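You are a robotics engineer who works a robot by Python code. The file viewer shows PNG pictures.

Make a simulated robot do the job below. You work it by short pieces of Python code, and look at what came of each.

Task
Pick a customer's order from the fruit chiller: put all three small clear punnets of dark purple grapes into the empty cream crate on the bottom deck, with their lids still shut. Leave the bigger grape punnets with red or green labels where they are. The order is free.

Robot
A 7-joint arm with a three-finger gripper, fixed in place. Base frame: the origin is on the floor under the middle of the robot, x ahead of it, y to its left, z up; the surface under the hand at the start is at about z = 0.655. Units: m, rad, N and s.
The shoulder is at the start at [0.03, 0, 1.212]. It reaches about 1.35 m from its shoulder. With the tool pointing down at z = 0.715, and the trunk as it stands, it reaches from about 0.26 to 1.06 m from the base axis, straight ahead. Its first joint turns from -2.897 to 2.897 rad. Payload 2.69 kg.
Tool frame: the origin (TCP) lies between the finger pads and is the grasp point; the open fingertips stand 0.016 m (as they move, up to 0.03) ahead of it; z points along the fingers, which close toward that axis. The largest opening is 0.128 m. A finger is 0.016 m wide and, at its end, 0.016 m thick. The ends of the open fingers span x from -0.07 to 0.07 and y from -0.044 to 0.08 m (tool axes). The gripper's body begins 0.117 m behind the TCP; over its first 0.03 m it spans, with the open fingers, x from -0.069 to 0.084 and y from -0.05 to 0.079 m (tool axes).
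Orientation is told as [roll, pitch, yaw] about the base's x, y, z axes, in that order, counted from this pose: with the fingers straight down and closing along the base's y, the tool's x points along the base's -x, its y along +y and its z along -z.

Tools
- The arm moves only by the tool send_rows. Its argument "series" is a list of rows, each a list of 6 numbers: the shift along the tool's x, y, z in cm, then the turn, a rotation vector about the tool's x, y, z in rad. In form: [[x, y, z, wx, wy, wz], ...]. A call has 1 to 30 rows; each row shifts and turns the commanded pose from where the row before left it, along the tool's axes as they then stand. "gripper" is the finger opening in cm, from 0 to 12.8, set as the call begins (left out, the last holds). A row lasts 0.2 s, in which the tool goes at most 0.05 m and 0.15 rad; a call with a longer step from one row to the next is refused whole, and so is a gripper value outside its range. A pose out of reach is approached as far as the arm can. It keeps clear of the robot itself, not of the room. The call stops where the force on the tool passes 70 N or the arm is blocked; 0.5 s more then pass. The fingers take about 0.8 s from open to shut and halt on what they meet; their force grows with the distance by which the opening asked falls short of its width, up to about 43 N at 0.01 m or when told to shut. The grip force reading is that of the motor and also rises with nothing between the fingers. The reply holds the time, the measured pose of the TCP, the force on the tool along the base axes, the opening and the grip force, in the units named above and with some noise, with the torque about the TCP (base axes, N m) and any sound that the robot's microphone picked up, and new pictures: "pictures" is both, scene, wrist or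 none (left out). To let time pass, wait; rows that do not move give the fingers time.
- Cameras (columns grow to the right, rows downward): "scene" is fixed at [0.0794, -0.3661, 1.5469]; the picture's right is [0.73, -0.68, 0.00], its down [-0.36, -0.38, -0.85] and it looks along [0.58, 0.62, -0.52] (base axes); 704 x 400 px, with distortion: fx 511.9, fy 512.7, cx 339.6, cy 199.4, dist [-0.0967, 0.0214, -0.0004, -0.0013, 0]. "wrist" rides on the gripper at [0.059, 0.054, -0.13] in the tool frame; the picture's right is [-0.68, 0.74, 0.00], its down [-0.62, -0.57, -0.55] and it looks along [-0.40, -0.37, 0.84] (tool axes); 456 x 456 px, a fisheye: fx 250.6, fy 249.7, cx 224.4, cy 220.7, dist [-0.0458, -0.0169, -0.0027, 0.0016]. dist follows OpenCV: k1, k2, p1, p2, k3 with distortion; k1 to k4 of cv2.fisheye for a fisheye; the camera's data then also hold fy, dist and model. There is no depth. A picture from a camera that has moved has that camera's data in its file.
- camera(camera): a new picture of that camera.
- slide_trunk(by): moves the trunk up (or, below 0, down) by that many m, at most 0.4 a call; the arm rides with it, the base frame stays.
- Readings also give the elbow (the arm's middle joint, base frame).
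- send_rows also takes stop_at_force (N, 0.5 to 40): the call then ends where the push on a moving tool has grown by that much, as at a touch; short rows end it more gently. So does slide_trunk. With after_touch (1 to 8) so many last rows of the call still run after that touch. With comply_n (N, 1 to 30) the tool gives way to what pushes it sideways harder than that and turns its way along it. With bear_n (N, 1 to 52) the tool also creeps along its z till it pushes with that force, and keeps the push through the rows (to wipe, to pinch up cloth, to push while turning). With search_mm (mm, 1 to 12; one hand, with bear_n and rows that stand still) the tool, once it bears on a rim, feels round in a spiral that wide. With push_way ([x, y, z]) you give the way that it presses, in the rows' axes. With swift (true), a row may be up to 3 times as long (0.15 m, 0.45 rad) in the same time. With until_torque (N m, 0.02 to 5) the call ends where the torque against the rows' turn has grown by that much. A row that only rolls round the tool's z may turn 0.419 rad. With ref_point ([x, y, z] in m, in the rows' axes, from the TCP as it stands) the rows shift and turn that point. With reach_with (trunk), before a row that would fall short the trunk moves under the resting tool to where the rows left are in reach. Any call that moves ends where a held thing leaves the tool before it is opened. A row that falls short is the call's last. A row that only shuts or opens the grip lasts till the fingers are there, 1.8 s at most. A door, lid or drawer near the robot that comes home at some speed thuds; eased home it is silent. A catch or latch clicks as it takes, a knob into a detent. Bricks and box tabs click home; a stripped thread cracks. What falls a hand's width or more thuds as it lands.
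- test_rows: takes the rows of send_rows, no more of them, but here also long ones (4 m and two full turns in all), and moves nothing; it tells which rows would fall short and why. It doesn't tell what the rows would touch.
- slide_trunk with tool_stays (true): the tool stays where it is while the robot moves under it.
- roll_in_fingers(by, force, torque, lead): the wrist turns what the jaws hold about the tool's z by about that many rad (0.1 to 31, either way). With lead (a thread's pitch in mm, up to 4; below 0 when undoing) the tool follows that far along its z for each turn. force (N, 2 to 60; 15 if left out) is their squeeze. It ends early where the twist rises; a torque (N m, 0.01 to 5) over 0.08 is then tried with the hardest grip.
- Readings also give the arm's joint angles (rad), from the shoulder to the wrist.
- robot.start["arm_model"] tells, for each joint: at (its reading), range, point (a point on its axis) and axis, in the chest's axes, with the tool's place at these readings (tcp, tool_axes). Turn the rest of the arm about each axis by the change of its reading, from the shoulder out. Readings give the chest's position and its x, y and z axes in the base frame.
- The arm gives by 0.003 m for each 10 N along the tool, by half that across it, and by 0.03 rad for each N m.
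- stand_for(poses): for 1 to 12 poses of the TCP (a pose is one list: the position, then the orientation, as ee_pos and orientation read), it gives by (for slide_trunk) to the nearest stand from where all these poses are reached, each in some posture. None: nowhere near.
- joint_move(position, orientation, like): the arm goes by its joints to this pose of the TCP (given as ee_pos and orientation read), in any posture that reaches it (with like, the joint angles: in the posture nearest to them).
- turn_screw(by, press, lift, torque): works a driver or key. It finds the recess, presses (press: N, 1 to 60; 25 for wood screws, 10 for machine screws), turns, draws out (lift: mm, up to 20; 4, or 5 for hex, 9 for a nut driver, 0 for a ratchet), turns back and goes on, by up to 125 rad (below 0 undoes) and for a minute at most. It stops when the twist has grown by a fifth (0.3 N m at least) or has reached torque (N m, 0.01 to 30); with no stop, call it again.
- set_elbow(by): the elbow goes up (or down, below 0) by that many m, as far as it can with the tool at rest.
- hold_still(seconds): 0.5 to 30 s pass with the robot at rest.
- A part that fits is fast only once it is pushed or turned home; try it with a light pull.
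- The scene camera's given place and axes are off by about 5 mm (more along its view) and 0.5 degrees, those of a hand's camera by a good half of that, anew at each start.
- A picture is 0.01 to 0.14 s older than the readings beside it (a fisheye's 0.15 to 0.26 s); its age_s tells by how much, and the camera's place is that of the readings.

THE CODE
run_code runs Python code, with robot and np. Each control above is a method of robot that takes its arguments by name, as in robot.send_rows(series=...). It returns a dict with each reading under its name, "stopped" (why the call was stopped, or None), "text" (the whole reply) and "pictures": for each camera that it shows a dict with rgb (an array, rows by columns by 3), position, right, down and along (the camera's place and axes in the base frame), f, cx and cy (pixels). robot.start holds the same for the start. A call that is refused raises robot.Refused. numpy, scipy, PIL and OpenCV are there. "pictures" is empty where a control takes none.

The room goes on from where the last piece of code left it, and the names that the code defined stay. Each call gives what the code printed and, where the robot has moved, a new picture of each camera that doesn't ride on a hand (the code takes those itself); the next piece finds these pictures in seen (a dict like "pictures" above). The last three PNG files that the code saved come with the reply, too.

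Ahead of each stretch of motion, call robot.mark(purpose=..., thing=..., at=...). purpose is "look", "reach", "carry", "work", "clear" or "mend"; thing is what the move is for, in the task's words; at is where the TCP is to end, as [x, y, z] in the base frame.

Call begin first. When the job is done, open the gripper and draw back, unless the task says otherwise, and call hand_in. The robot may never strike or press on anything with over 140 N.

Request:
begin()

```text
The code runs in /workdir/runs/start0.
time: 0.0
ee_pos: [0.3575, 0.5809, 1.2364]
orientation: [-0.001, -0.001, 0.001]
ft_force: [0.0, 0.1, 0.6]
wrist_torque: [0.0, 0.01, 0.0]
opening: 0.1281
grip_force: 0.0
joint angles: [-1.058, 0.084, 0.408, 1.552, 0.0, 1.098, 1.058]
elbow: [0.1261, 0.1706, 1.7076]
trunk travel left (down, up): [-0.159, 0.191]
chest position: [0.0008, 0.0003, 1.2125]
chest axes: [[1.0, -0.0003, 0.0], [0.0003, 1.0, -0.0001], [0.0, 0.0001, 1.0]]
at 0 s; pictures: scene
```

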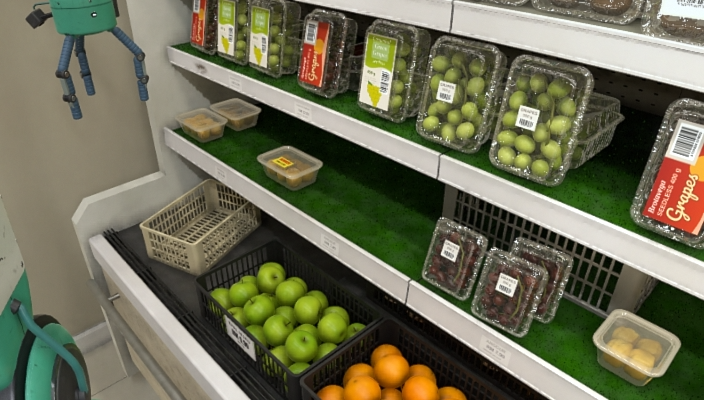

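```python
import json
from PIL import Image
print(robot.start.keys())
print(robot.start['arm_model'])
print(robot.start['text'])
s=robot.camera(camera='scene'); w=robot.camera(camera='wrist')
print(s.keys())
for d in (s,w):
    for k,v in d['pictures'].items():
        print(k,{a:b for a,b in v.items() if a!='rgb'})
S0=s['pictures']['scene'];W0=w['pictures']['wrist']
Image.fromarray(S0['rgb']).resize((1760,1000),Image.LANCZOS).save('s0.png')
Image.fromarray(W0['rgb']).resize((1140,1140),Image.LANCZOS).save('w0.png')
```

```text
dict_keys(['stopped', 'text', 'time', 'ee_pos', 'orientation', 'ft_force', 'wrist_torque', 'opening', 'grip_force', 'joint angles', 'elbow', 'trunk travel left (down, up)', 'chest position', 'chest axes', 'pictures', 'arm_model'])
{'at': [-1.05837, 0.08395, 0.40858, 1.55073, 0.0, 1.09816, 1.05854], 'range': [[-2.86234, 2.86234], [-1.46608, 2.05949], [-0.45379, 1.65806], [0.03491, 2.56563], [-2.86234, 2.86234], [-2.00713, 2.00713], [-3.00197, 3.00197]], 'point': [[0.03, -0.0001, -0.1777], [0.0299, -0.0001, 0.0003], [0.0413, 0.02, 0.2749], [0.1246, 0.1681, 0.4965], [0.2057, 0.3123, 0.4624], [0.3568, 0.5808, 0.305], [0.3568, 0.5808, 0.235]], 'axis': [[0.0, 0.0001, -1.0], [-0.8715, 0.4903, 0.0], [-0.8715, 0.4903, 0.0], [-0.8715, 0.4903, 0.0], [0.4366, 0.7761, -0.4551], [-0.8715, 0.4903, 0.0], [0.0001, 0.0001, -1.0]], 'slides': [False, False, False, False, False, False, False], 'tcp': [0.3568, 0.5809, 0.025], 'tool_axes': [[-1.0, 0.0001, -0.0001], [0.0001, 1.0, 0.0001], [0.0001, 0.0001, -1.0]]}
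time: 0.0
ee_pos: [0.3575, 0.5809, 1.2364]
orientation: [-0.001, -0.001, 0.001]
ft_force: [0.0, 0.1, 0.6]
wrist_torque: [0.0, 0.01, 0.0]
opening: 0.1281
grip_force: 0.0
joint angles: [-1.058, 0.084, 0.408, 1.552, 0.0, 1.098, 1.058]
elbow: [0.1261, 0.1706, 1.7076]
trunk travel left (down, up): [-0.159, 0.191]
chest position: [0.0008, 0.0003, 1.2125]
chest axes: [[1.0, -0.0003, 0.0], [0.0003, 1.0, -0.0001], [0.0, 0.0001, 1.0]]
dict_keys(['stopped', 'text', 'taken', 'pictures'])
scene {'position': array([ 0.0794, -0.3661,  1.5469]), 'right': array([ 0.7287, -0.6848,  0.    ]), 'down': array([-0.3592, -0.3822, -0.8514]), 'along': array([ 0.583 ,  0.6204, -0.5246]), 'f': 511.9, 'cx': 339.6, 'cy': 199.4, 'fy': 512.7, 'dist': array([-0.0967,  0.0214, -0.0004, -0.0013,  0.    ]), 'model': 'radial', 'age_s': 0.073}
wrist {'position': array([0.297 , 0.6367, 1.3655]), 'right': array([ 0.6766,  0.7363, -0.0012]), 'down': array([ 0.6163, -0.5654,  0.5481]), 'along': array([ 0.4029, -0.3717, -0.8364]), 'f': 250.6, 'cx': 224.4, 'cy': 220.7, 'fy': 249.7, 'dist': array([-0.0458, -0.0169, -0.0027,  0.0016]), 'model': 'fisheye', 'age_s': 0.153}
at 0 s; pictures: s0.png, w0.png
```

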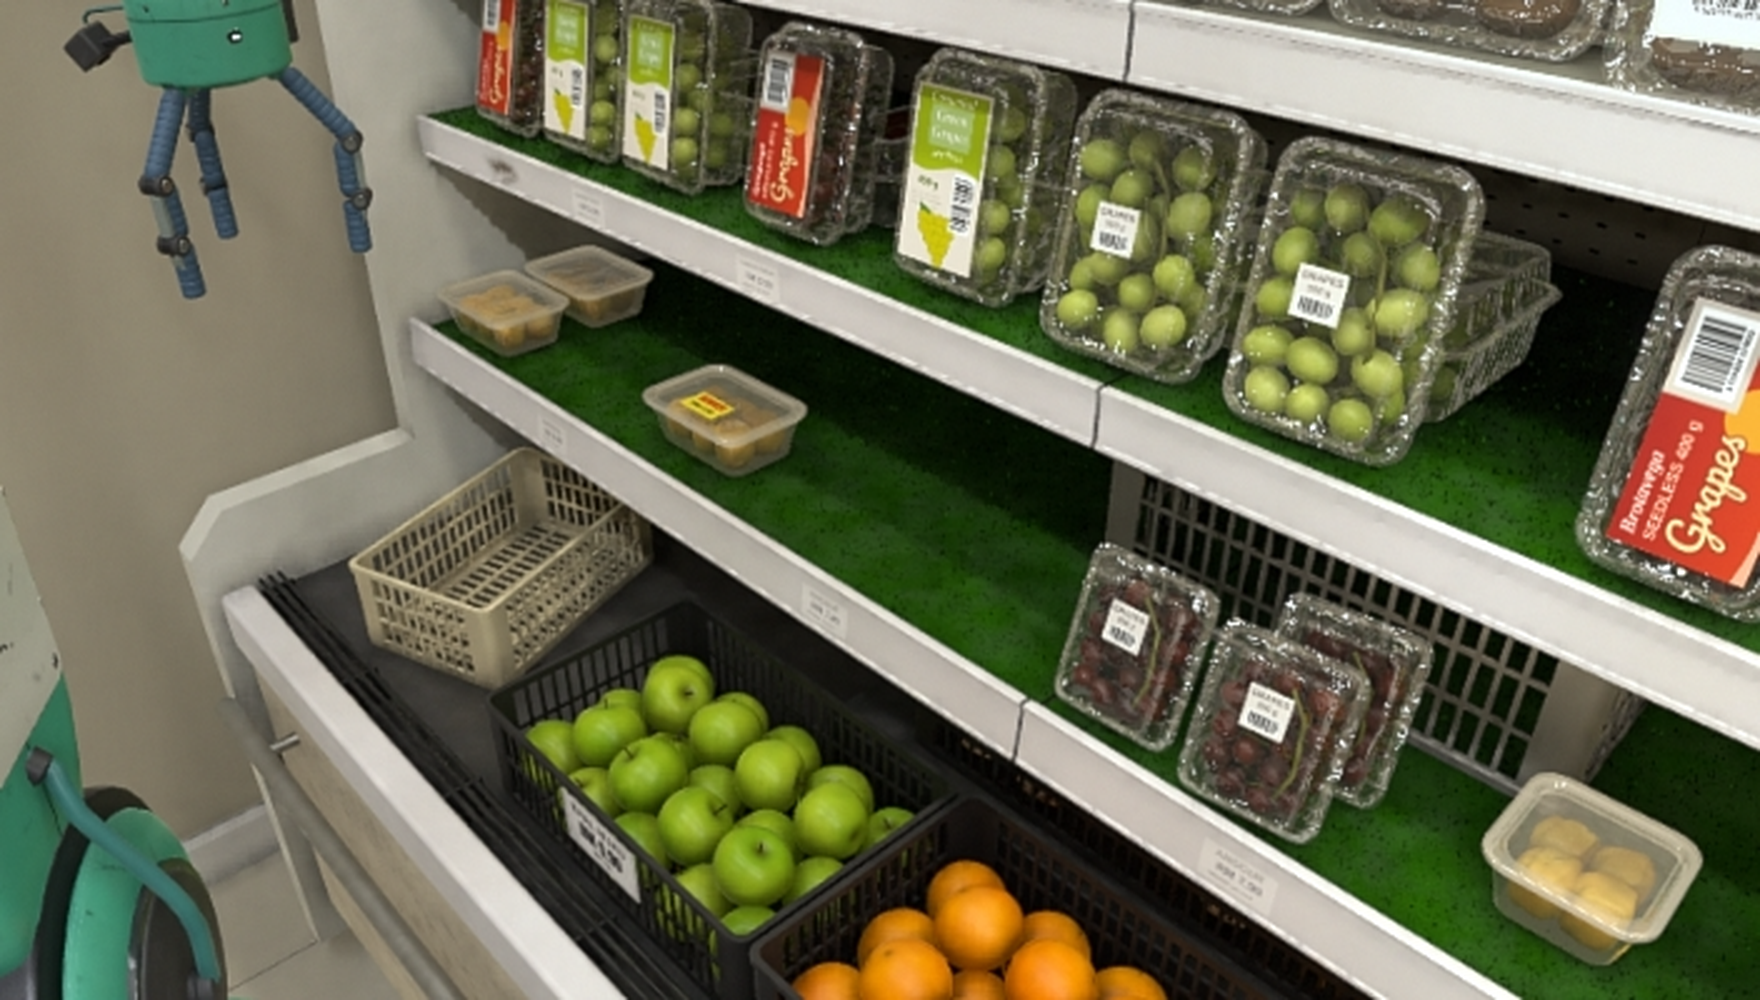

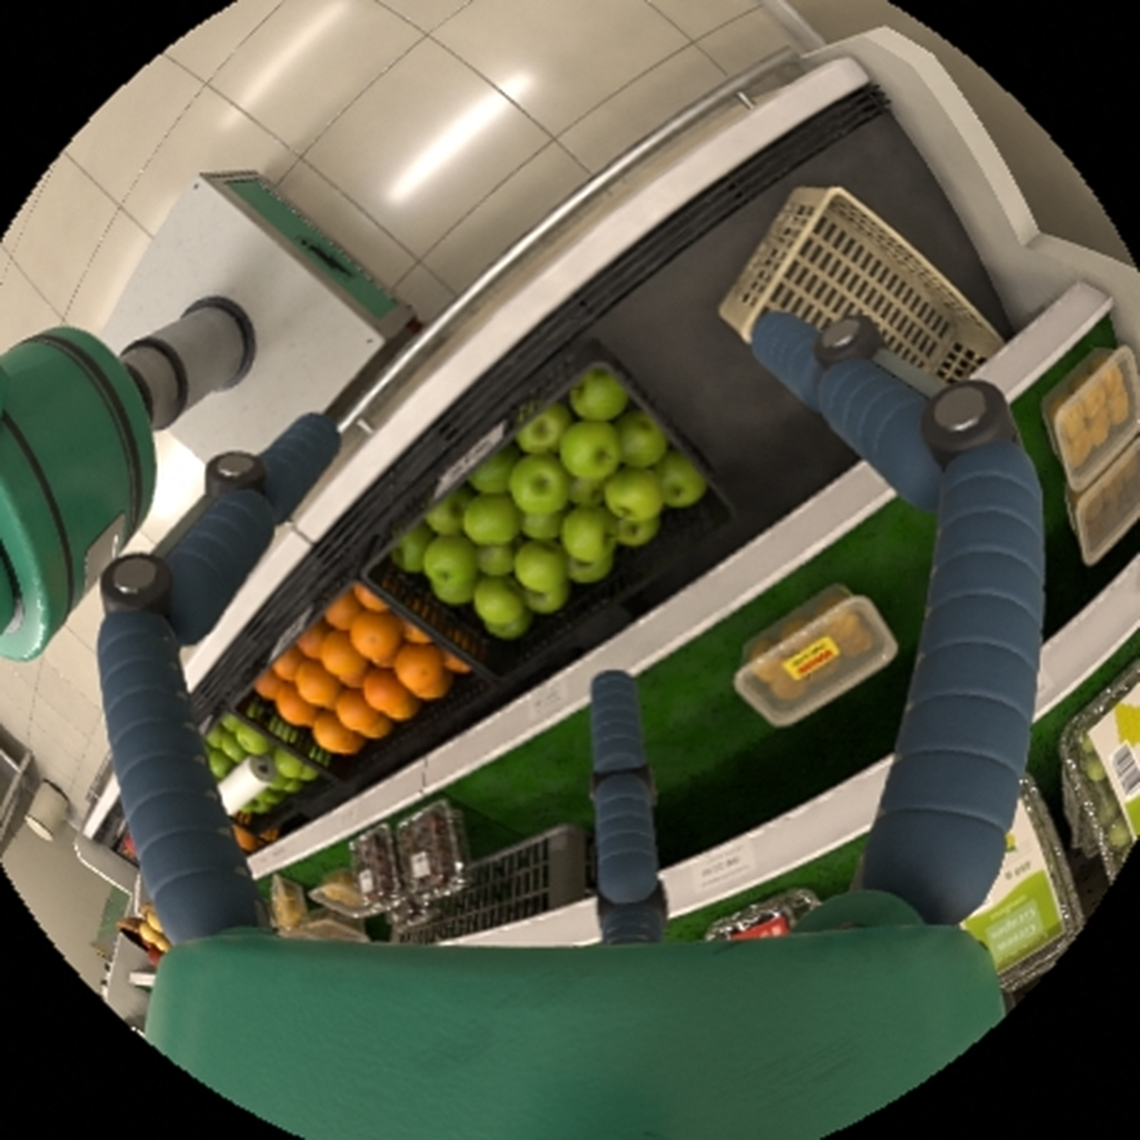

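```python
import cv2
from PIL import ImageDraw
from scipy.spatial.transform import Rotation as Rot
np.set_printoptions(precision=4,suppress=True)
def Kof(c): return np.array([[c['f'],0,c['cx']],[0,c['fy'],c['cy']],[0,0,1.]])
def Rc(c): return np.stack([c['right'],c['down'],c['along']],1)
def ray(c,uv):
    p=np.array(uv,float).reshape(1,1,2)
    if c['model']=='fisheye':
        x=(uv[0]-c['cx'])/c['f'];y=(uv[1]-c['cy'])/c['fy'];td=np.hypot(x,y);k=c['dist'];t=td
        for _ in range(30):
            g=t*(1+k[0]*t**2+k[1]*t**4+k[2]*t**6+k[3]*t**8)-td
            t-=g/(1+3*k[0]*t**2+5*k[1]*t**4+7*k[2]*t**6+9*k[3]*t**8)
        d=np.array([np.sin(t)*x/td,np.sin(t)*y/td,np.cos(t)])
    else:
        q=cv2.undistortPointsIter(p,Kof(c),np.array(c['dist']),None,None,(3,50,1e-9))[0,0]; d=np.array([q[0],q[1],1])
    d=Rc(c)@d; return d/np.linalg.norm(d)
def proj(c,P):
    P=np.atleast_2d(np.array(P,float)); Q=(P-c['position'])@Rc(c)
    if c['model']=='fisheye':
        r=np.hypot(Q[:,0],Q[:,1])+1e-12;t=np.arctan2(r,Q[:,2]);k=c['dist']
        td=t*(1+k[0]*t**2+k[1]*t**4+k[2]*t**6+k[3]*t**8)
        return np.stack([c['f']*td*Q[:,0]/r+c['cx'],c['fy']*td*Q[:,1]/r+c['cy']],1)
    return cv2.projectPoints(Q,np.zeros(3),np.zeros(3),Kof(c),np.array(c['dist']))[0][:,0]
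def hit(c,uv,ax,val):
    d=ray(c,uv);t=(val-c['position'][ax])/d[ax];return c['position']+t*d
def tri(*obs):
    A=np.zeros((3,3));b=np.zeros(3)
    for c,uv in obs:
        d=ray(c,uv);M=np.eye(3)-np.outer(d,d);A+=M;b+=M@c['position']
    P=np.linalg.solve(A,b)
    return P,[round(float(np.linalg.norm(np.cross(P-c['position'],ray(c,uv)))),4) for c,uv in obs]
def crop(c,box,sc,name,grid=10,lines=None,pts=None,gamma=1.0):
    x0,y0,x1,y1=box
    a=c['rgb'][y0:y1,x0:x1].astype(float)/255
    a=(a**gamma*255).astype(np.uint8)
    im=Image.fromarray(a).resize((int((x1-x0)*sc),int((y1-y0)*sc)),Image.BICUBIC)
    d=ImageDraw.Draw(im)
    T=lambda u,v:((u-x0+.5)*sc,(v-y0+.5)*sc)
    if grid:
        for x in range((x0//grid+1)*grid,x1,grid):
            X=T(x,0)[0];d.line([X,0,X,8],fill='yellow');d.text((X-8,9),str(x),fill='yellow')
            for y in range((y0//grid+1)*grid,y1,grid):
                Y=T(0,y)[1];d.ellipse([X-1,Y-1,X+1,Y+1],fill='cyan')
        for y in range((y0//grid+1)*grid,y1,grid):
            Y=T(0,y)[1];d.line([0,Y,8,Y],fill='yellow');d.text((10,Y-5),str(y),fill='yellow')
    for L in lines or []:
        col='red'
        if isinstance(L,tuple): L,col=L
        L=np.array(L,float);Q=np.concatenate([np.linspace(L[i],L[i+1],12) for i in range(len(L)-1)])
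        d.line([T(*p) for p in proj(c,Q)],fill=col)
    for P in pts or []:
        X,Y=T(*proj(c,P)[0]);d.ellipse([X-3,Y-3,X+3,Y+3],outline='red')
    im.save(name)
def avg(cam,n=6):
    L=[robot.camera(camera=cam)['pictures'][cam] for _ in range(n)]
    c=dict(L[-1]);c['rgb']=np.mean([l['rgb'].astype(float) for l in L],0).round().astype(np.uint8)
    for k in ('position','right','down','along'): c[k]=np.mean([l[k] for l in L],0)
    return c
S0=avg('scene');W0=avg('wrist')
crop(S0,(400,180,660,370),5,'a.png',gamma=.75)
crop(W0,(95,290,255,390),8,'b.png',gamma=.75)
crop(S0,(80,110,300,300),6,'c.png',gamma=.75)
```

```text
at 0 s; pictures: a.png, b.png, c.png
```

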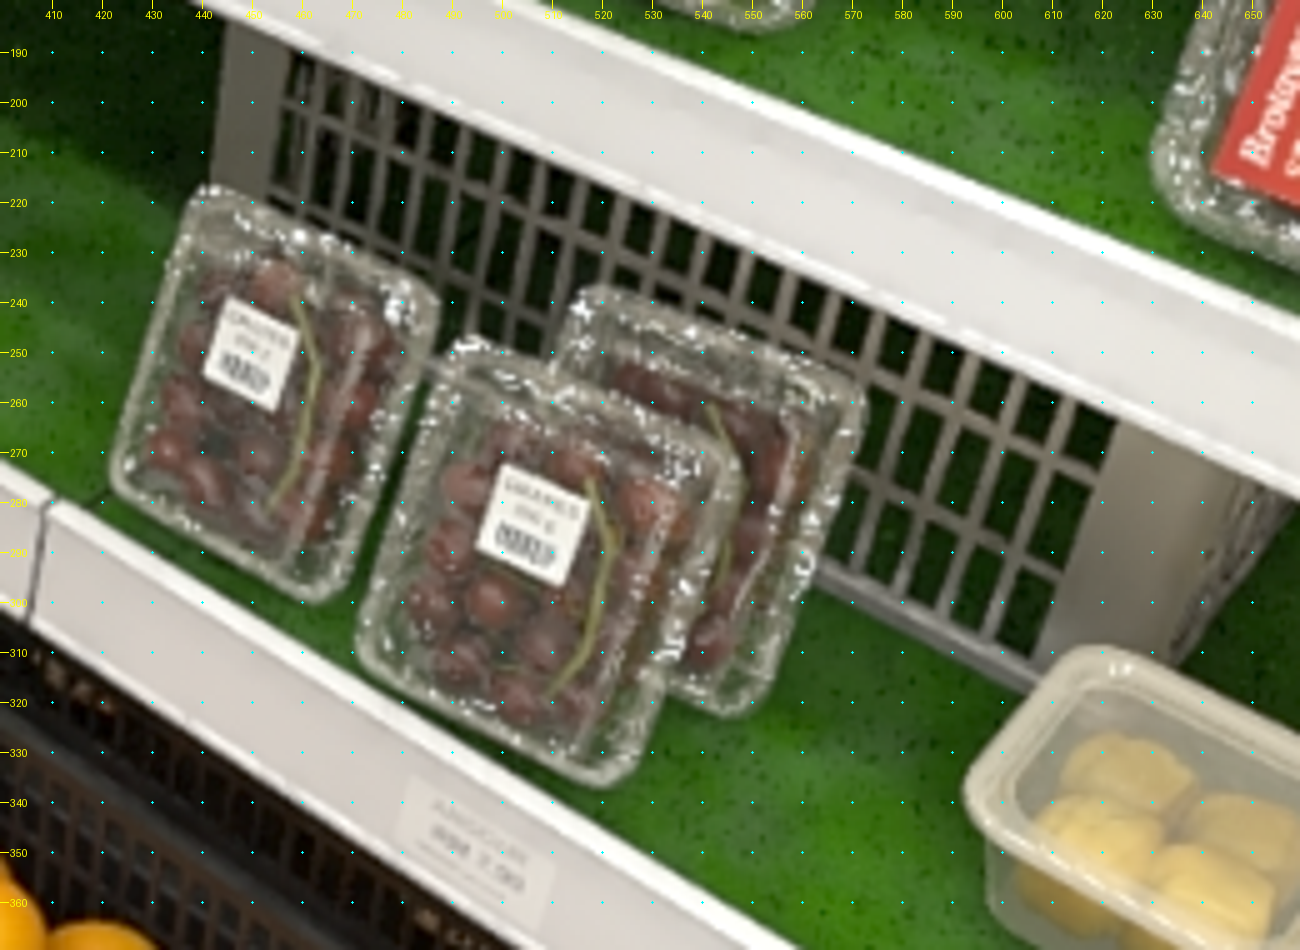

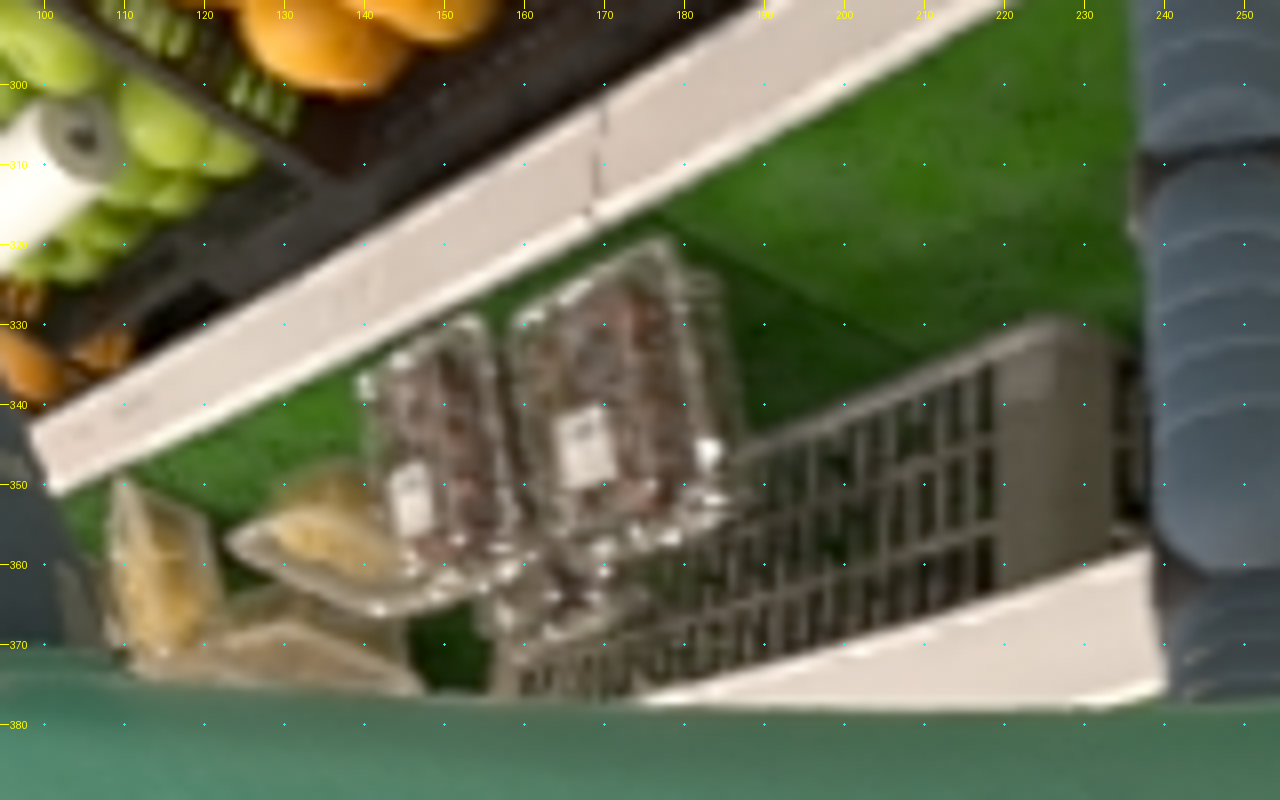

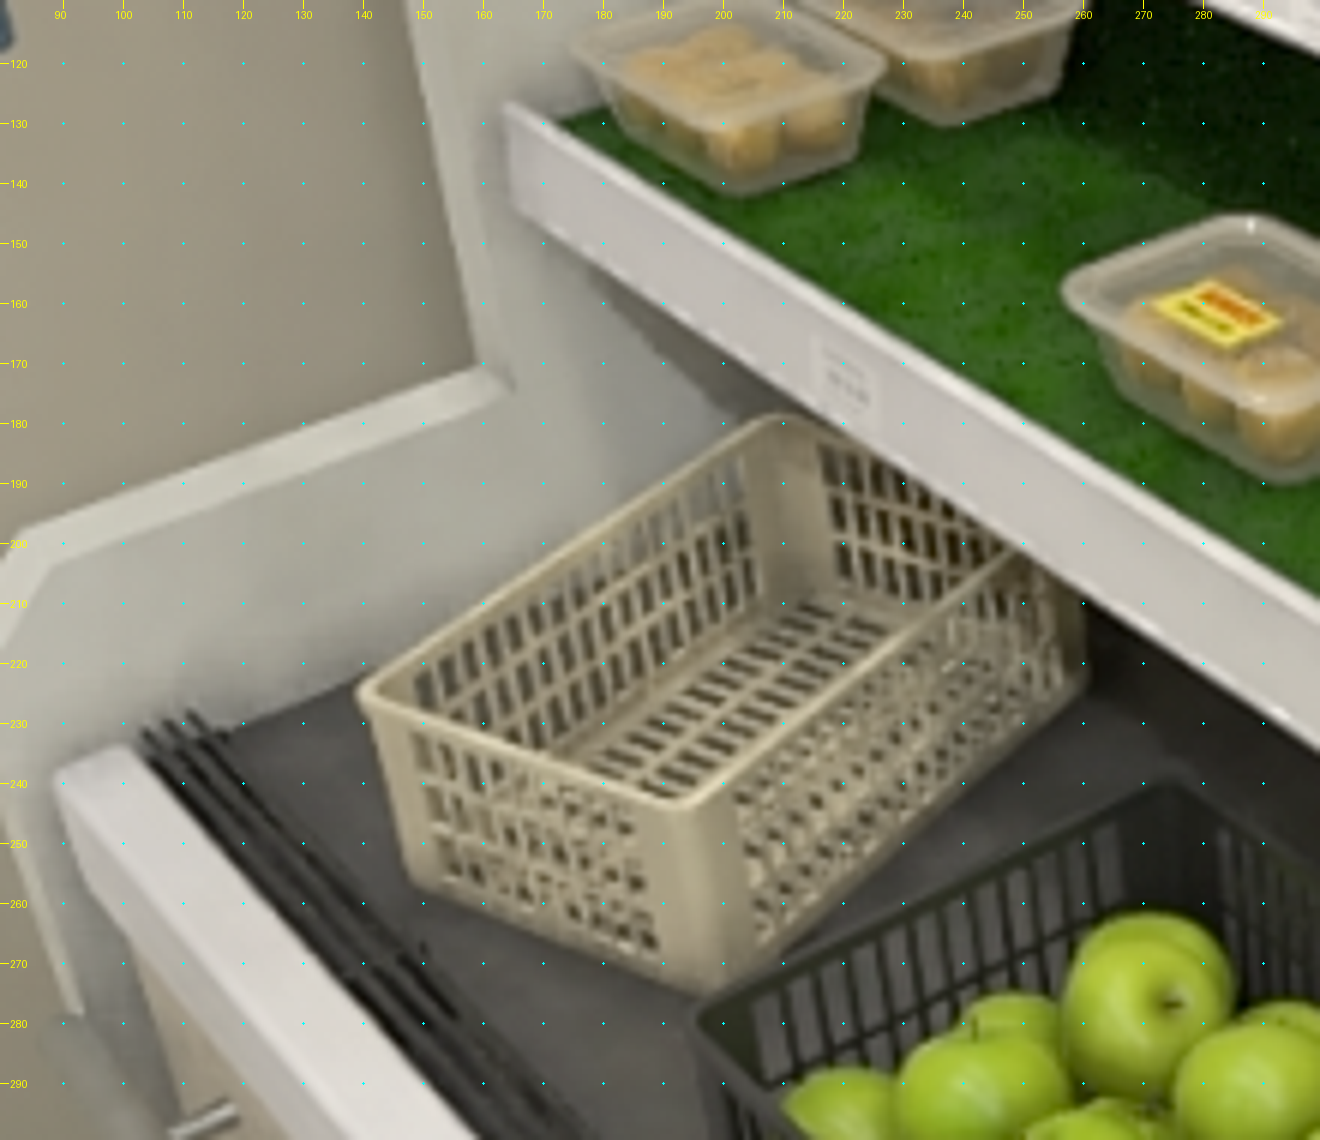

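```python
crop(W0,(260,10,456,200),7,'a.png',gamma=.75)
crop(S0,(0,0,200,140),6,'b.png',gamma=.75)
crop(W0,(120,120,400,380),5,'c.png',gamma=.75)
for n,a,b in [('seam top',(409.3,281),(168.3,315.5)),('seam bot',(405.5,303.5),(170,301.5)),('labelA',(449.8,250),(167.6,345.3)),('labelB',(506,284.3),(145.8,351.8)),
 ('A bl',(422,277),(177,319.5)),('A br',(464,300),(159,329)),('B bl',(471,310),(154,329)),('B br',(522,336),(139.5,337)),('A tl',(440,217),(185,354)),('yellow',(282.3,161.6),(324,262.7))]:
    print(n,*tri((S0,a),(W0,b)))
```

```text
seam top [0.6585 0.0687 0.9262] [0.006, 0.006]
seam bot [0.6549 0.0702 0.8715] [0.0065, 0.0065]
labelA [0.704  0.0202 1.0016] [0.0044, 0.0044]
labelB [ 0.6951 -0.098   1.0017] [0.0048, 0.0048]
A bl [0.6945 0.0656 0.9188] [0.0039, 0.0039]
A br [ 0.6919 -0.0302  0.9251] [0.005, 0.005]
B bl [ 0.684  -0.0515  0.9215] [0.0045, 0.0045]
B br [ 0.6844 -0.1488  0.9284] [0.0063, 0.0063]
A tl [0.7375 0.0703 1.0326] [0.0031, 0.0031]
yellow [0.743  0.5492 0.9616] [0.0036, 0.0036]
at 0 s; pictures: a.png, b.png, c.png
```

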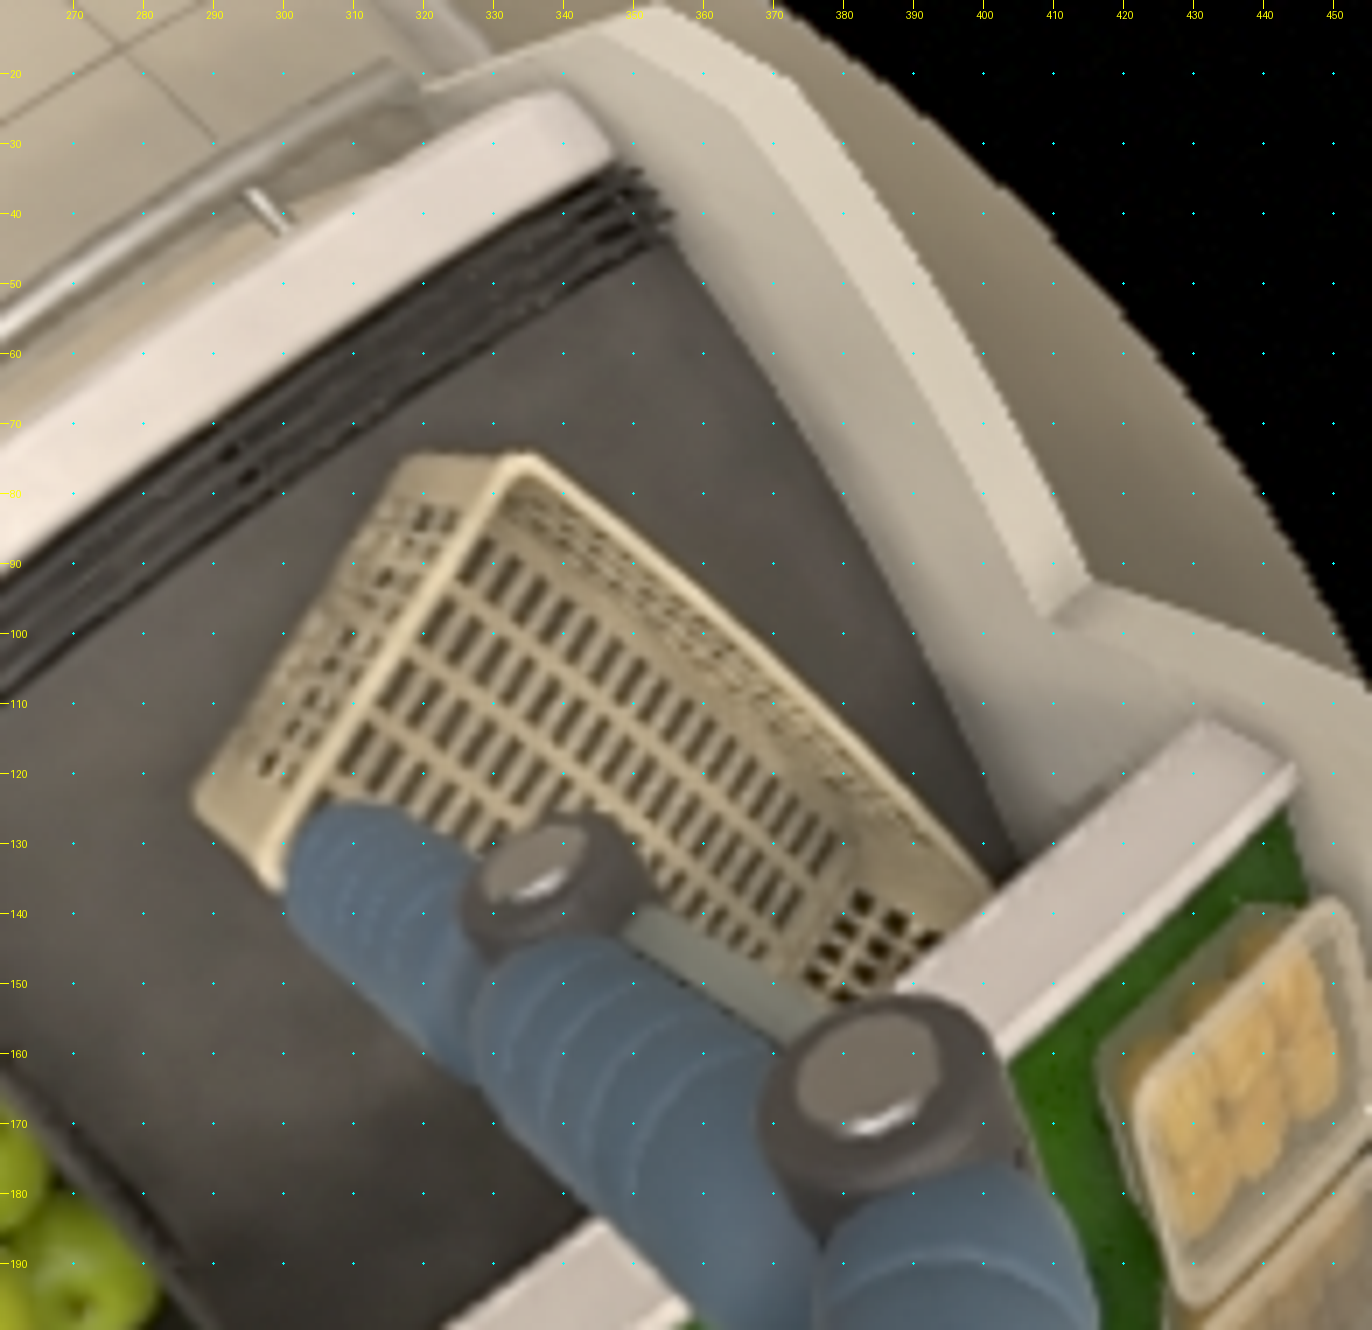

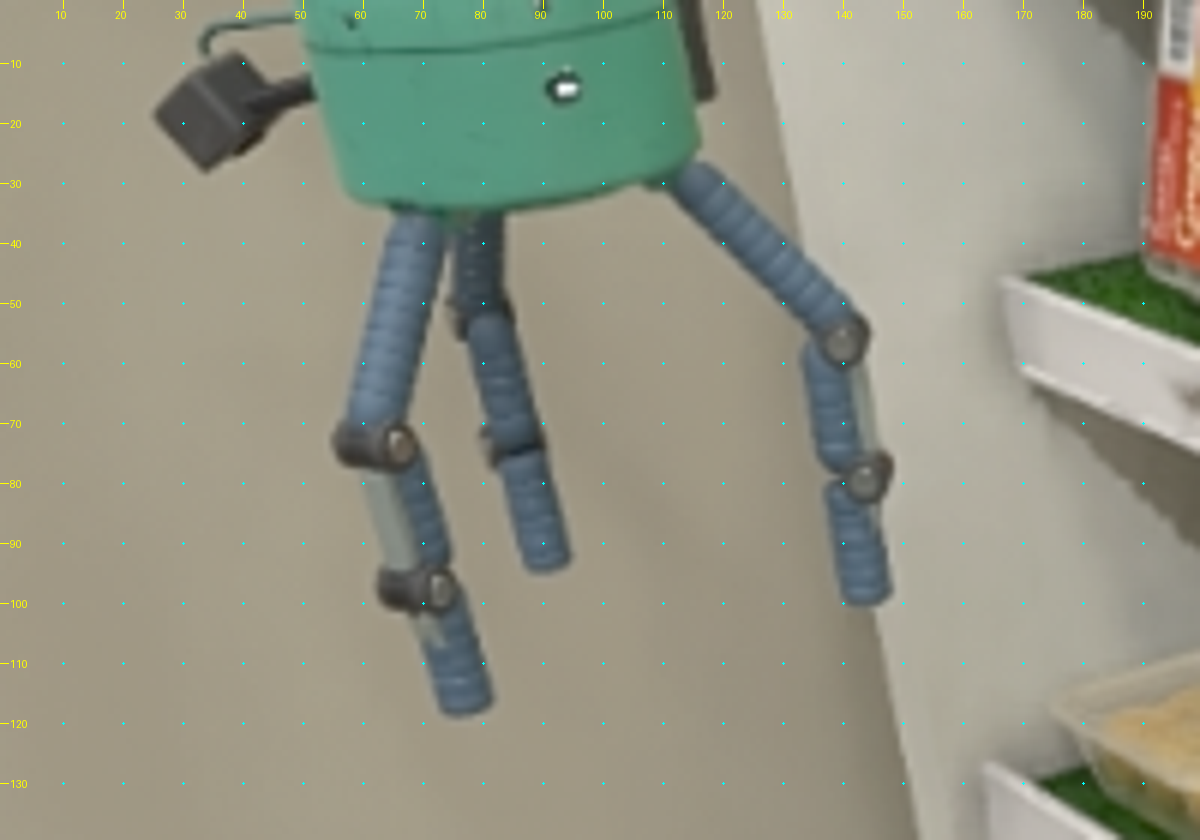

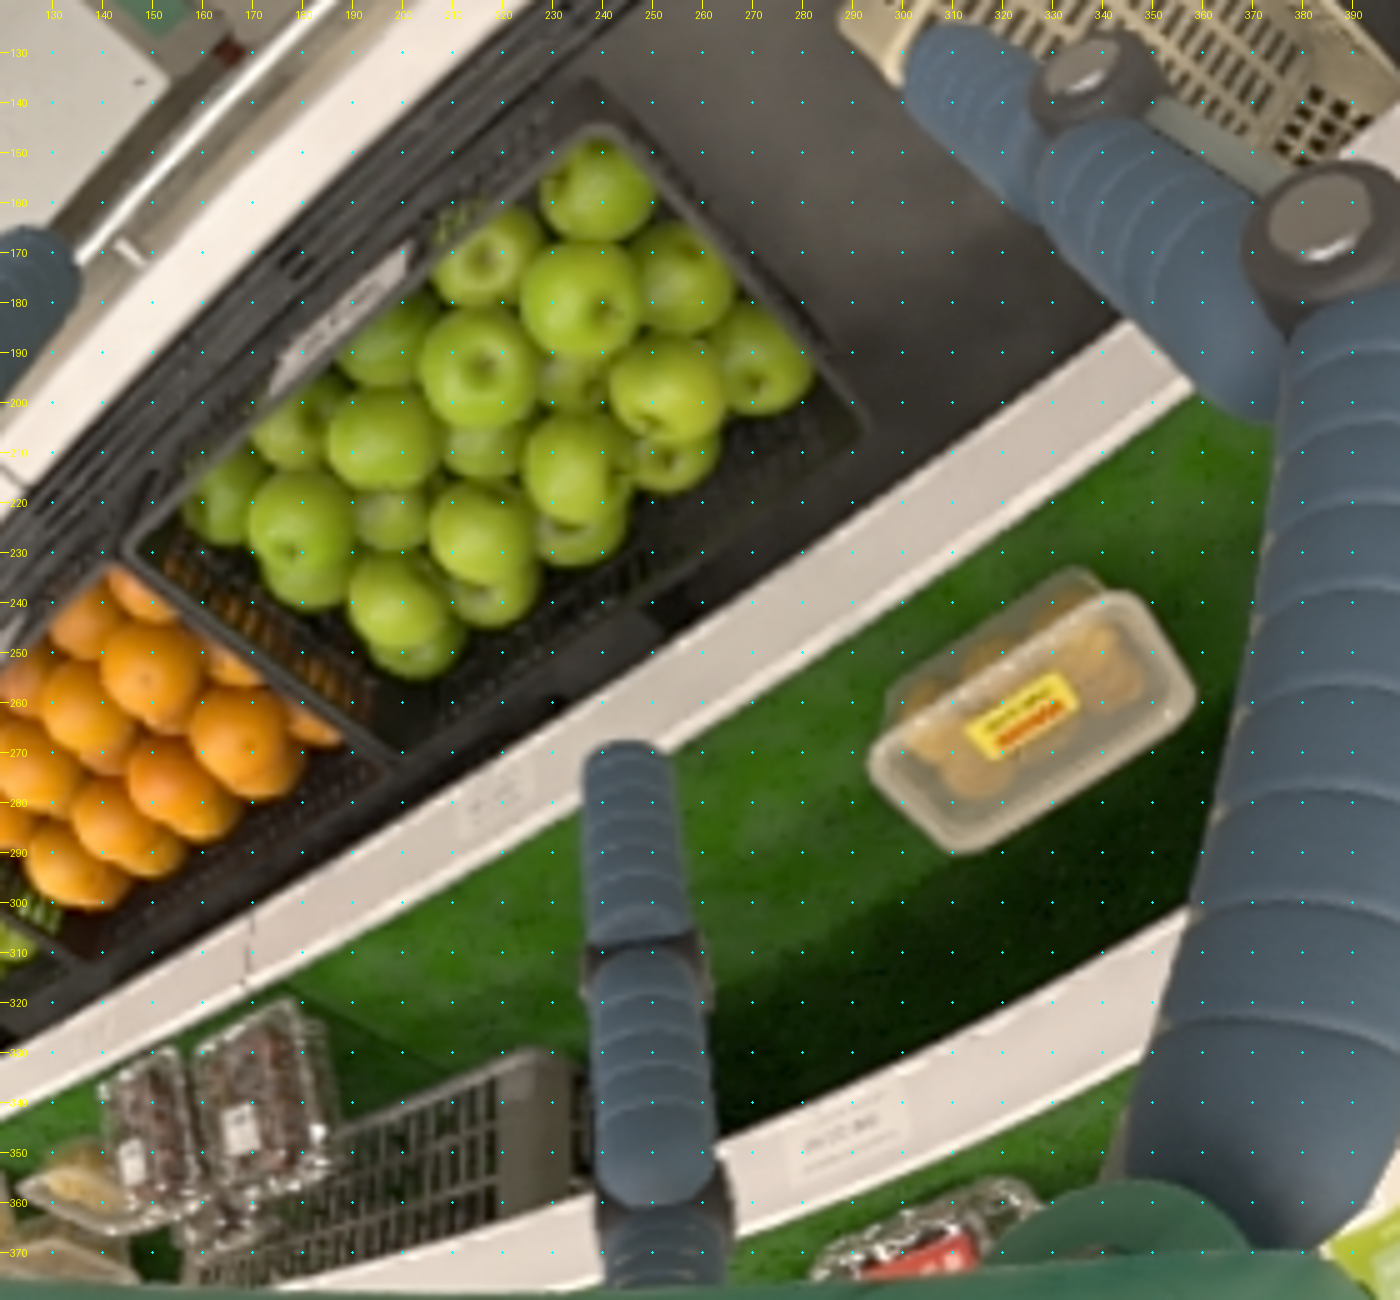

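```python
from scipy.optimize import least_squares
RD=np.diag([-1.,1,-1])
def Rori(o): return Rot.from_euler('xyz',o).as_matrix()@RD
def oriR(R): return Rot.from_matrix(R@RD.T).as_euler('xyz')
p0=np.array(robot.start['ee_pos']);R0=Rori(robot.start['orientation'])
tips=np.array([[0,.072,.016],[.0624,-.036,.016],[-.0624,-.036,.016]])
TW=p0+tips@R0.T
print(proj(S0,TW),proj(W0,TW))
def adj(c,d):
    c=dict(c);R=Rc(c);c['position']=c['position']+R@d[:3];R=R@Rot.from_rotvec(d[3:6]).as_matrix()
    c['right'],c['down'],c['along']=R.T;return c
corr={'seam top':((409.3,281),(168.3,315.5)),'seam bot':((405.5,303.5),(170,301.5)),'labelA':((449.8,250),(167.6,345.3)),'labelB':((506,284.3),(145.8,351.8)),
'yellow':((282.3,161.6),(324,262.7)),'cr FL top':((140.5,224.5),(333.5,75.5)),'cr FR top':((193,243.5),(298,135)),'cr FL bot':((148.5,256),(318,75)),'cr FR bot':((198,275.5),(287,124.5)),
'sh end top':((163.3,127.5),(444,118.5)),'sh end bot':((165,143.5),(431.5,112)),'side':((164.5,174),(409.5,98.5)),'apple FL':((196.5,279.5),(240,144.5)),'apple BL':((275,240),(293,205)),
'tag':((329,245),(218.5,279)),'tag2':((303,110.5),(289,347.5))}
names=list(corr)
X0=np.array([tri((S0,a),(W0,b))[0] for a,b in corr.values()])
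tipuv=np.array([(90.5,92.5),(77.3,116.3),(143.8,98)])
def res(v):
    s=adj(S0,v[:6]);w=adj(W0,v[6:12]);X=v[12:].reshape(-1,3);D=dict(zip(names,X))
    r=[v[:3]/np.array([.004,.004,.007]),v[3:6]/.007,v[6:9]/.003,v[9:12]/.005]
    r.append((proj(s,X)-np.array([corr[n][0] for n in names])).ravel()/.8)
    r.append((proj(w,X)-np.array([corr[n][1] for n in names])).ravel()/.8)
    r.append((proj(s,TW)-tipuv).ravel()/.8)
    r.append([(D['seam top'][2]-D['sh end top'][2])/.002,(D['seam bot'][2]-D['sh end bot'][2])/.002,(D['cr FL top'][2]-D['cr FR top'][2])/.002,(D['cr FL bot'][2]-.655)/.005,(D['cr FR bot'][2]-.655)/.005])
    return np.concatenate(r)
o=least_squares(res,np.r_[np.zeros(12),X0.ravel()],loss='soft_l1')
print(o.x[:12],o.cost)
for n,a,b in zip(names,X0,o.x[12:].reshape(-1,3)): print(n,a,b)
dS=o.x[:6];dW=o.x[6:12]
S=adj(S0,dS);W=adj(W0,dW)
```

```text
[[ 83.827   90.1218]
 [ 69.9618 113.9424]
 [137.3816  95.5906]] [[310.7707 137.1074]
 [121.7266 177.9261]
 [243.2955 278.0906]]
[-0.0034 -0.0003 -0.0039  0.0014 -0.0073  0.0035  0.0005  0.0012 -0.0002
 -0.0026  0.0013 -0.0029] 5.930510246280793
seam top [0.6585 0.0687 0.9262] [0.6548 0.0754 0.931 ]
seam bot [0.6549 0.0702 0.8715] [0.6506 0.0765 0.8774]
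labelA [0.704  0.0202 1.0016] [0.7003 0.0272 1.0052]
labelB [ 0.6951 -0.098   1.0017] [ 0.6926 -0.0913  1.0046]
yellow [0.743  0.5492 0.9616] [0.7316 0.5518 0.9712]
cr FL top [0.4644 0.8652 0.7453] [0.4546 0.8594 0.7612]
cr FR top [0.5313 0.6803 0.7482] [0.5221 0.68   0.7612]
cr FL bot [0.4634 0.861  0.6376] [0.4537 0.8558 0.6546]
cr FR bot [0.526  0.6809 0.6408] [0.5167 0.6802 0.655 ]
sh end top [0.6754 1.075  0.9074] [0.6523 1.0511 0.9309]
sh end bot [0.6682 1.0695 0.8564] [0.6485 1.0511 0.8777]
side [0.648  1.0716 0.7543] [0.6294 1.0538 0.7781]
apple FL [0.4593 0.5463 0.7478] [0.4526 0.5479 0.7588]
apple BL [0.697  0.5454 0.7465] [0.6866 0.5476 0.7585]
tag [0.6575 0.2848 0.8943] [0.6507 0.2908 0.9007]
tag2 [0.7174 0.4259 1.1409] [0.7087 0.4314 1.1466]
at 0 s; pictures: none, as the robot has not moved
```

```python
print('crate BL top',hit(S,(210,179),2,.761),'BR bot',hit(S,(260.5,222),2,.655))
print('upper shelf',hit(S,(440,153),0,.709),hit(S,(437,178),0,.707),hit(S,(660,244),0,.709),hit(S,(660,280),0,.707))
print('top shelf',hit(S,(451,31),0,.76))
for z in (.915,.92,.925):
  print(z,'grey crate',hit(S,(565,297),2,z),hit(S,(605,318),2,z),hit(W,(226,329),2,z),hit(W,(190,343),2,z))
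  print('tub',hit(S,(293,189),2,z),hit(W,(335,233),2,z),hit(W,(297,259),2,z))
for n,a,b in [('A bl',(423,277),(177,319.8)),('A br',(463,299),(159,329.5)),('B bl',(472,310),(154,329.5)),('B br',(521,335),(139.8,337)),('A tl',(441,218),(184.5,354)),('A tr',(486,241),(163,360)),('B tl',(493,248),(159.5,360)),('C tr',(571,259),(158,371.5))]:
    print(n,*tri((S,a),(W,b)))
print('C br',hit(S,(547,322),2,.925),'C tl',hit(S,(518,238),2,1.04),'C tr',hit(S,(571,259),2,1.04),'B tr',hit(S,(546.5,272),2,1.04))
print('tub right',hit(S,(593,338),2,.972),hit(S,(620,309),2,.972),hit(S,(680,343),2,.972))
crop(S0,(410,205,580,345),8,'a.png',gamma=.9)
```

```text
crate BL top [0.7316 0.9506 0.761 ] BR bot [0.7915 0.7751 0.655 ]
upper shelf [0.709  0.0756 1.1736] [0.707  0.0751 1.1274] [ 0.709  -0.275   1.1738] [ 0.707  -0.2911  1.1257]
top shelf [0.76   0.113  1.3574]
0.915 grey crate [ 0.8418 -0.1423  0.915 ] [ 0.8419 -0.2188  0.915 ] [0.8445 0.1437 0.915 ] [ 0.8378 -0.0324  0.915 ]
tub [0.7257 0.5067 0.915 ] [0.7239 0.609  0.915 ] [0.7255 0.4921 0.915 ]
0.92 grey crate [ 0.8358 -0.144   0.92  ] [ 0.8358 -0.22    0.92  ] [0.8384 0.1492 0.92  ] [ 0.8318 -0.0249  0.92  ]
tub [0.7205 0.4998 0.92  ] [0.7192 0.6093 0.92  ] [0.7208 0.4937 0.92  ]
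0.925 grey crate [ 0.8298 -0.1458  0.925 ] [ 0.8298 -0.2211  0.925 ] [0.8324 0.1546 0.925 ] [ 0.8258 -0.0175  0.925 ]
tub [0.7154 0.4929 0.925 ] [0.7144 0.6096 0.925 ] [0.7161 0.4953 0.925 ]
A bl [0.6911 0.071  0.9233] [0.0008, 0.0008]
A br [ 0.6874 -0.0219  0.9314] [0.0006, 0.0006]
B bl [ 0.6815 -0.0462  0.9259] [0.0009, 0.0009]
B br [ 0.682  -0.1402  0.932 ] [0.0011, 0.0011]
A tl [0.7332 0.075  1.0354] [0.001, 0.001]
A tr [ 0.7256 -0.025   1.0387] [0.0006, 0.0006]
B tl [ 0.7223 -0.0419  1.0356] [0.0002, 0.0002]
C tr [ 0.79   -0.1488  1.0358] [0.0006, 0.0006]
C br [ 0.7486 -0.1534  0.925 ] C tl [ 0.772  -0.0592  1.04  ] C tr [ 0.7832 -0.1508  1.04  ] B tr [ 0.7238 -0.1385  1.04  ]
tub right [ 0.7174 -0.2369  0.972 ] [ 0.8112 -0.2413  0.972 ] [ 0.8035 -0.3395  0.972 ]
at 0 s; pictures: a.png
```

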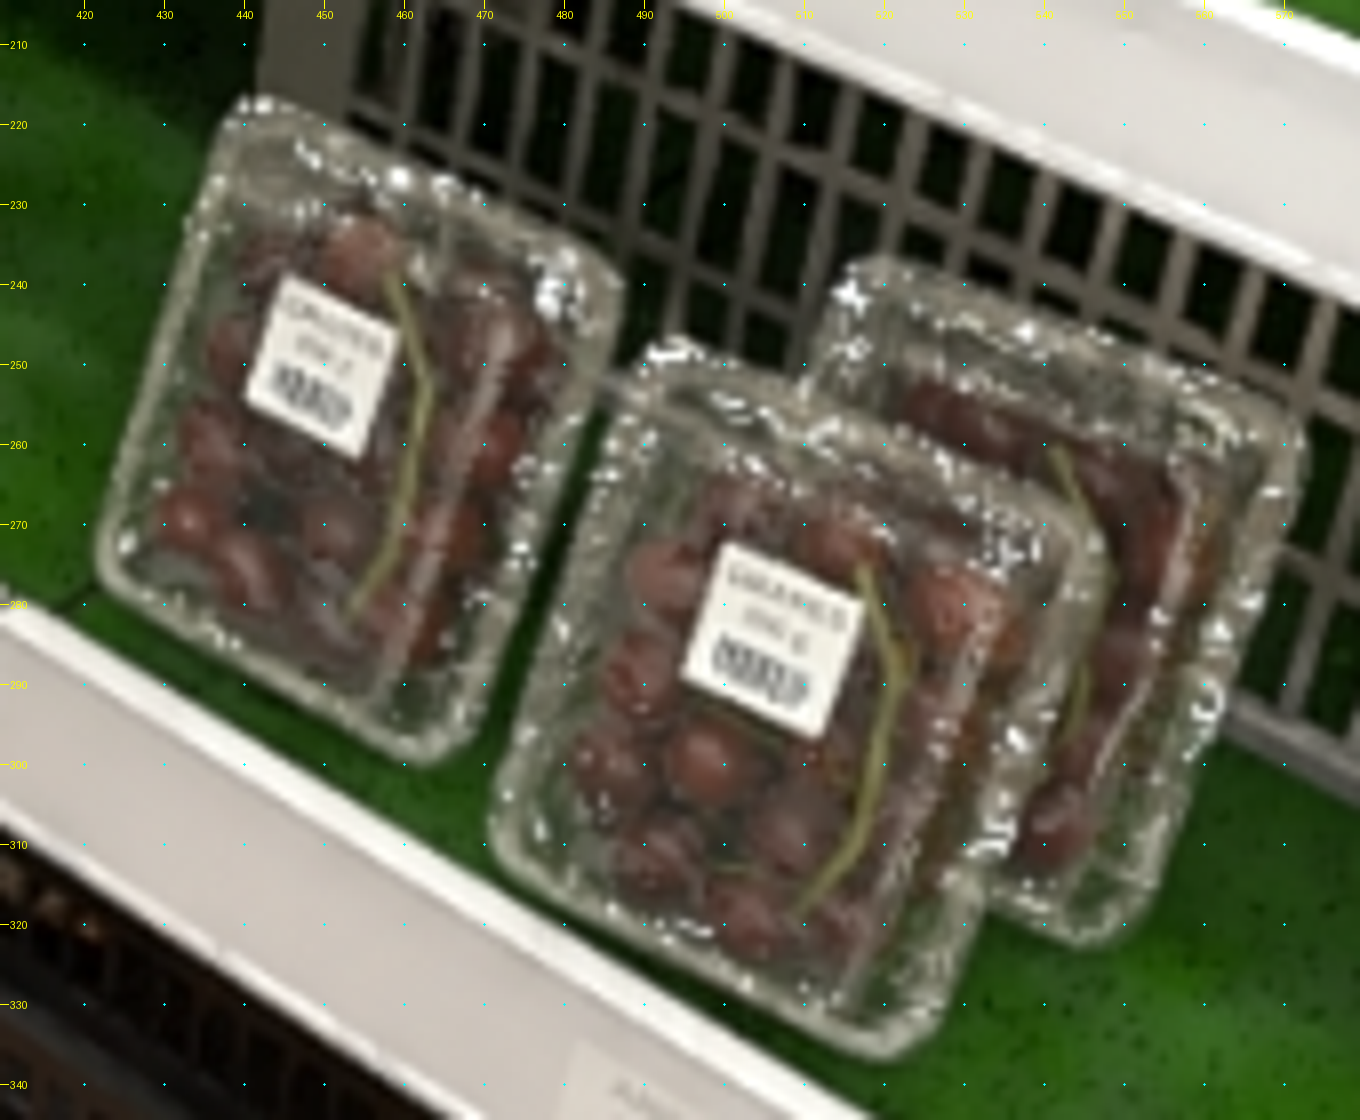

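```python
from scipy.spatial.transform import Slerp, RotationSpline
from scipy.interpolate import CubicSpline, PchipInterpolator
def Rfront(pitch,yaw=0,roll=0):
    a=np.radians(pitch);z=np.array([np.cos(a),0,-np.sin(a)]);y=np.array([np.sin(a),0,np.cos(a)])
    return Rot.from_euler('z',yaw,degrees=True).as_matrix()@np.stack([np.cross(y,z),y,z],1)@Rot.from_euler('z',roll,degrees=True).as_matrix()
cmd=[p0.copy(),R0.copy()]
last=robot.start
def meas(r=None):
    r=r or last;return np.array(r['ee_pos']),Rori(r['orientation'])
def plan(wps,v=.04,w=.12,start=None,ease=True):
    st=start or cmd
    P=np.array([st[0]]+[np.array(a,float) for a,b in wps]);Rs=Rot.from_matrix([st[1]]+[b for a,b in wps])
    seg=[max(np.linalg.norm(P[i+1]-P[i])/v,(Rs[i].inv()*Rs[i+1]).magnitude()/w,1e-3) for i in range(len(P)-1)]
    t=np.r_[0,np.cumsum(seg)];tt=np.linspace(0,t[-1],600)
    fp=PchipInterpolator(t,P);rv=(Rs[0].inv()*Rs).as_rotvec();fr=PchipInterpolator(t,rv)
    pp=fp(tt);rr=Rs[0]*Rot.from_rotvec(fr(tt))
    ds=np.maximum(np.linalg.norm(np.diff(pp,axis=0),axis=1)/v,(rr[:-1].inv()*rr[1:]).magnitude()/w)+1e-9
    s=np.r_[0,np.cumsum(ds)];n=max(1,int(np.ceil(s[-1])))
    while True:
        k=np.arange(n);wt=np.minimum(1,np.minimum(k+1,n-k)/2.5) if ease else np.ones(n)
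        if wt.max()/wt.sum()*s[-1]<=1.0001:break
        n+=1
    ti=np.interp(np.cumsum(wt)/wt.sum()*s[-1],s,tt)
    return [(fp(x),(Rs[0]*Rot.from_rotvec(fr(x))).as_matrix()) for x in ti]
def torows(poses,start=None):
    p,R=start or cmd;rows=[]
    for q,Q in poses:
        rows.append([float(x) for x in np.r_[R.T@(q-p)*100,Rot.from_matrix(R.T@Q).as_rotvec()]]);p,R=q,Q
    return rows
def show(r):
    p,R=meas(r)
    print('t',r['time'],'pos',p,'err mm',(p-cmd[0])*1000,'rot err',Rot.from_matrix(R@cmd[1].T).as_rotvec(),'F',r['ft_force'],'T',r['wrist_torque'],'open',r['opening'],'grip',r['grip_force'],'stopped',r['stopped'])
    ex=[l for l in r['text'].split('\n') if not l.startswith(('time','ee_pos','orientation','ft_force','wrist_torque','opening','grip_force','chest','trunk'))]
    print('   ',ex)
def run(poses,**kw):
    global last
    r=robot.send_rows(series=torows(poses),**kw);last=r
    if r['stopped']: cmd[:]=meas(r)
    else: cmd[:]=[poses[-1][0].copy(),poses[-1][1].copy()]
    show(r);return r
def wpic(n=5): return avg('wrist',n)
RA=Rfront(19)
cA=np.array([.709,.026,.982])
pre=cA-RA[:,2]*.10
path=plan([((.53,.27,1.11),Rfront(42,8,-12)),(pre,RA)])
print(len(path));
for q,Q in path: print(q,Q[:,2],Q[:,1])
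print(robot.test_rows(series=torows(path))['text'])
```

```text
21
[0.3623 0.5748 1.2338] [ 0.0194  0.0138 -0.9997] [0.0405 0.9991 0.0146]
[0.3719 0.5622 1.2285] [ 0.0582  0.0414 -0.9974] [0.1221 0.9913 0.0483]
[0.384  0.5453 1.2214] [ 0.1102  0.0722 -0.9913] [0.2201 0.9708 0.0952]
[0.3964 0.5271 1.2139] [ 0.1656  0.0983 -0.9813] [0.3122 0.9386 0.1467]
[0.4091 0.5075 1.2058] [ 0.2239  0.1195 -0.9673] [0.3966 0.8954 0.2024]
[0.422  0.4863 1.1971] [ 0.2846  0.1355 -0.949 ] [0.472  0.8419 0.2617]
[0.4354 0.4634 1.1878] [ 0.3472  0.1461 -0.9263] [0.5367 0.7791 0.324 ]
[0.4491 0.4385 1.1777] [ 0.4111  0.1513 -0.899 ] [0.5892 0.7083 0.3886]
[0.4635 0.4114 1.1667] [ 0.4758  0.1511 -0.8665] [0.6283 0.631  0.455 ]
[0.4785 0.3817 1.1547] [ 0.541   0.1456 -0.8283] [0.6524 0.5489 0.5226]
[0.4944 0.3488 1.1415] [ 0.606   0.1353 -0.7839] [0.6601 0.4643 0.5905]
[0.5102 0.3147 1.1279] [ 0.6664  0.122  -0.7355] [0.6512 0.3852 0.6539]
[0.5254 0.2805 1.1142] [ 0.7206  0.1077 -0.685 ] [0.6284 0.316  0.7108]
[0.5401 0.246  1.1004] [ 0.7685  0.0932 -0.6331] [0.596  0.2557 0.7611]
[0.5537 0.211  1.0866] [ 0.8094  0.0769 -0.5822] [0.5595 0.2002 0.8043]
[0.5665 0.1758 1.0728] [ 0.8445  0.06   -0.5322] [0.5196 0.1495 0.8412]
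[0.5787 0.1404 1.059 ] [ 0.8746  0.0432 -0.4829] [0.4768 0.1044 0.8728]
[0.5903 0.1048 1.0451] [ 0.9005  0.0274 -0.434 ] [0.4316 0.065  0.8997]
[0.6015 0.069  1.0312] [ 0.9228  0.0135 -0.385 ] [0.3844 0.0317 0.9226]
[0.6102 0.0404 1.0201] [ 0.9384  0.004  -0.3455] [0.3454 0.0096 0.9384]
[0.6144 0.026  1.0146] [ 0.9455  0.     -0.3256] [0.3256 0.     0.9455]
would fall short: row 15, 16, 17, 18, 19, 20, 21 (row 15: joint 3, 7 at its end (1 is at the shoulder); short by 0.031 m and 0.07 rad; another posture of the arm reaches the last pose; with reach_with the robot looks for a place from which the rows are in reach)
at 0 s; pictures: scene
```

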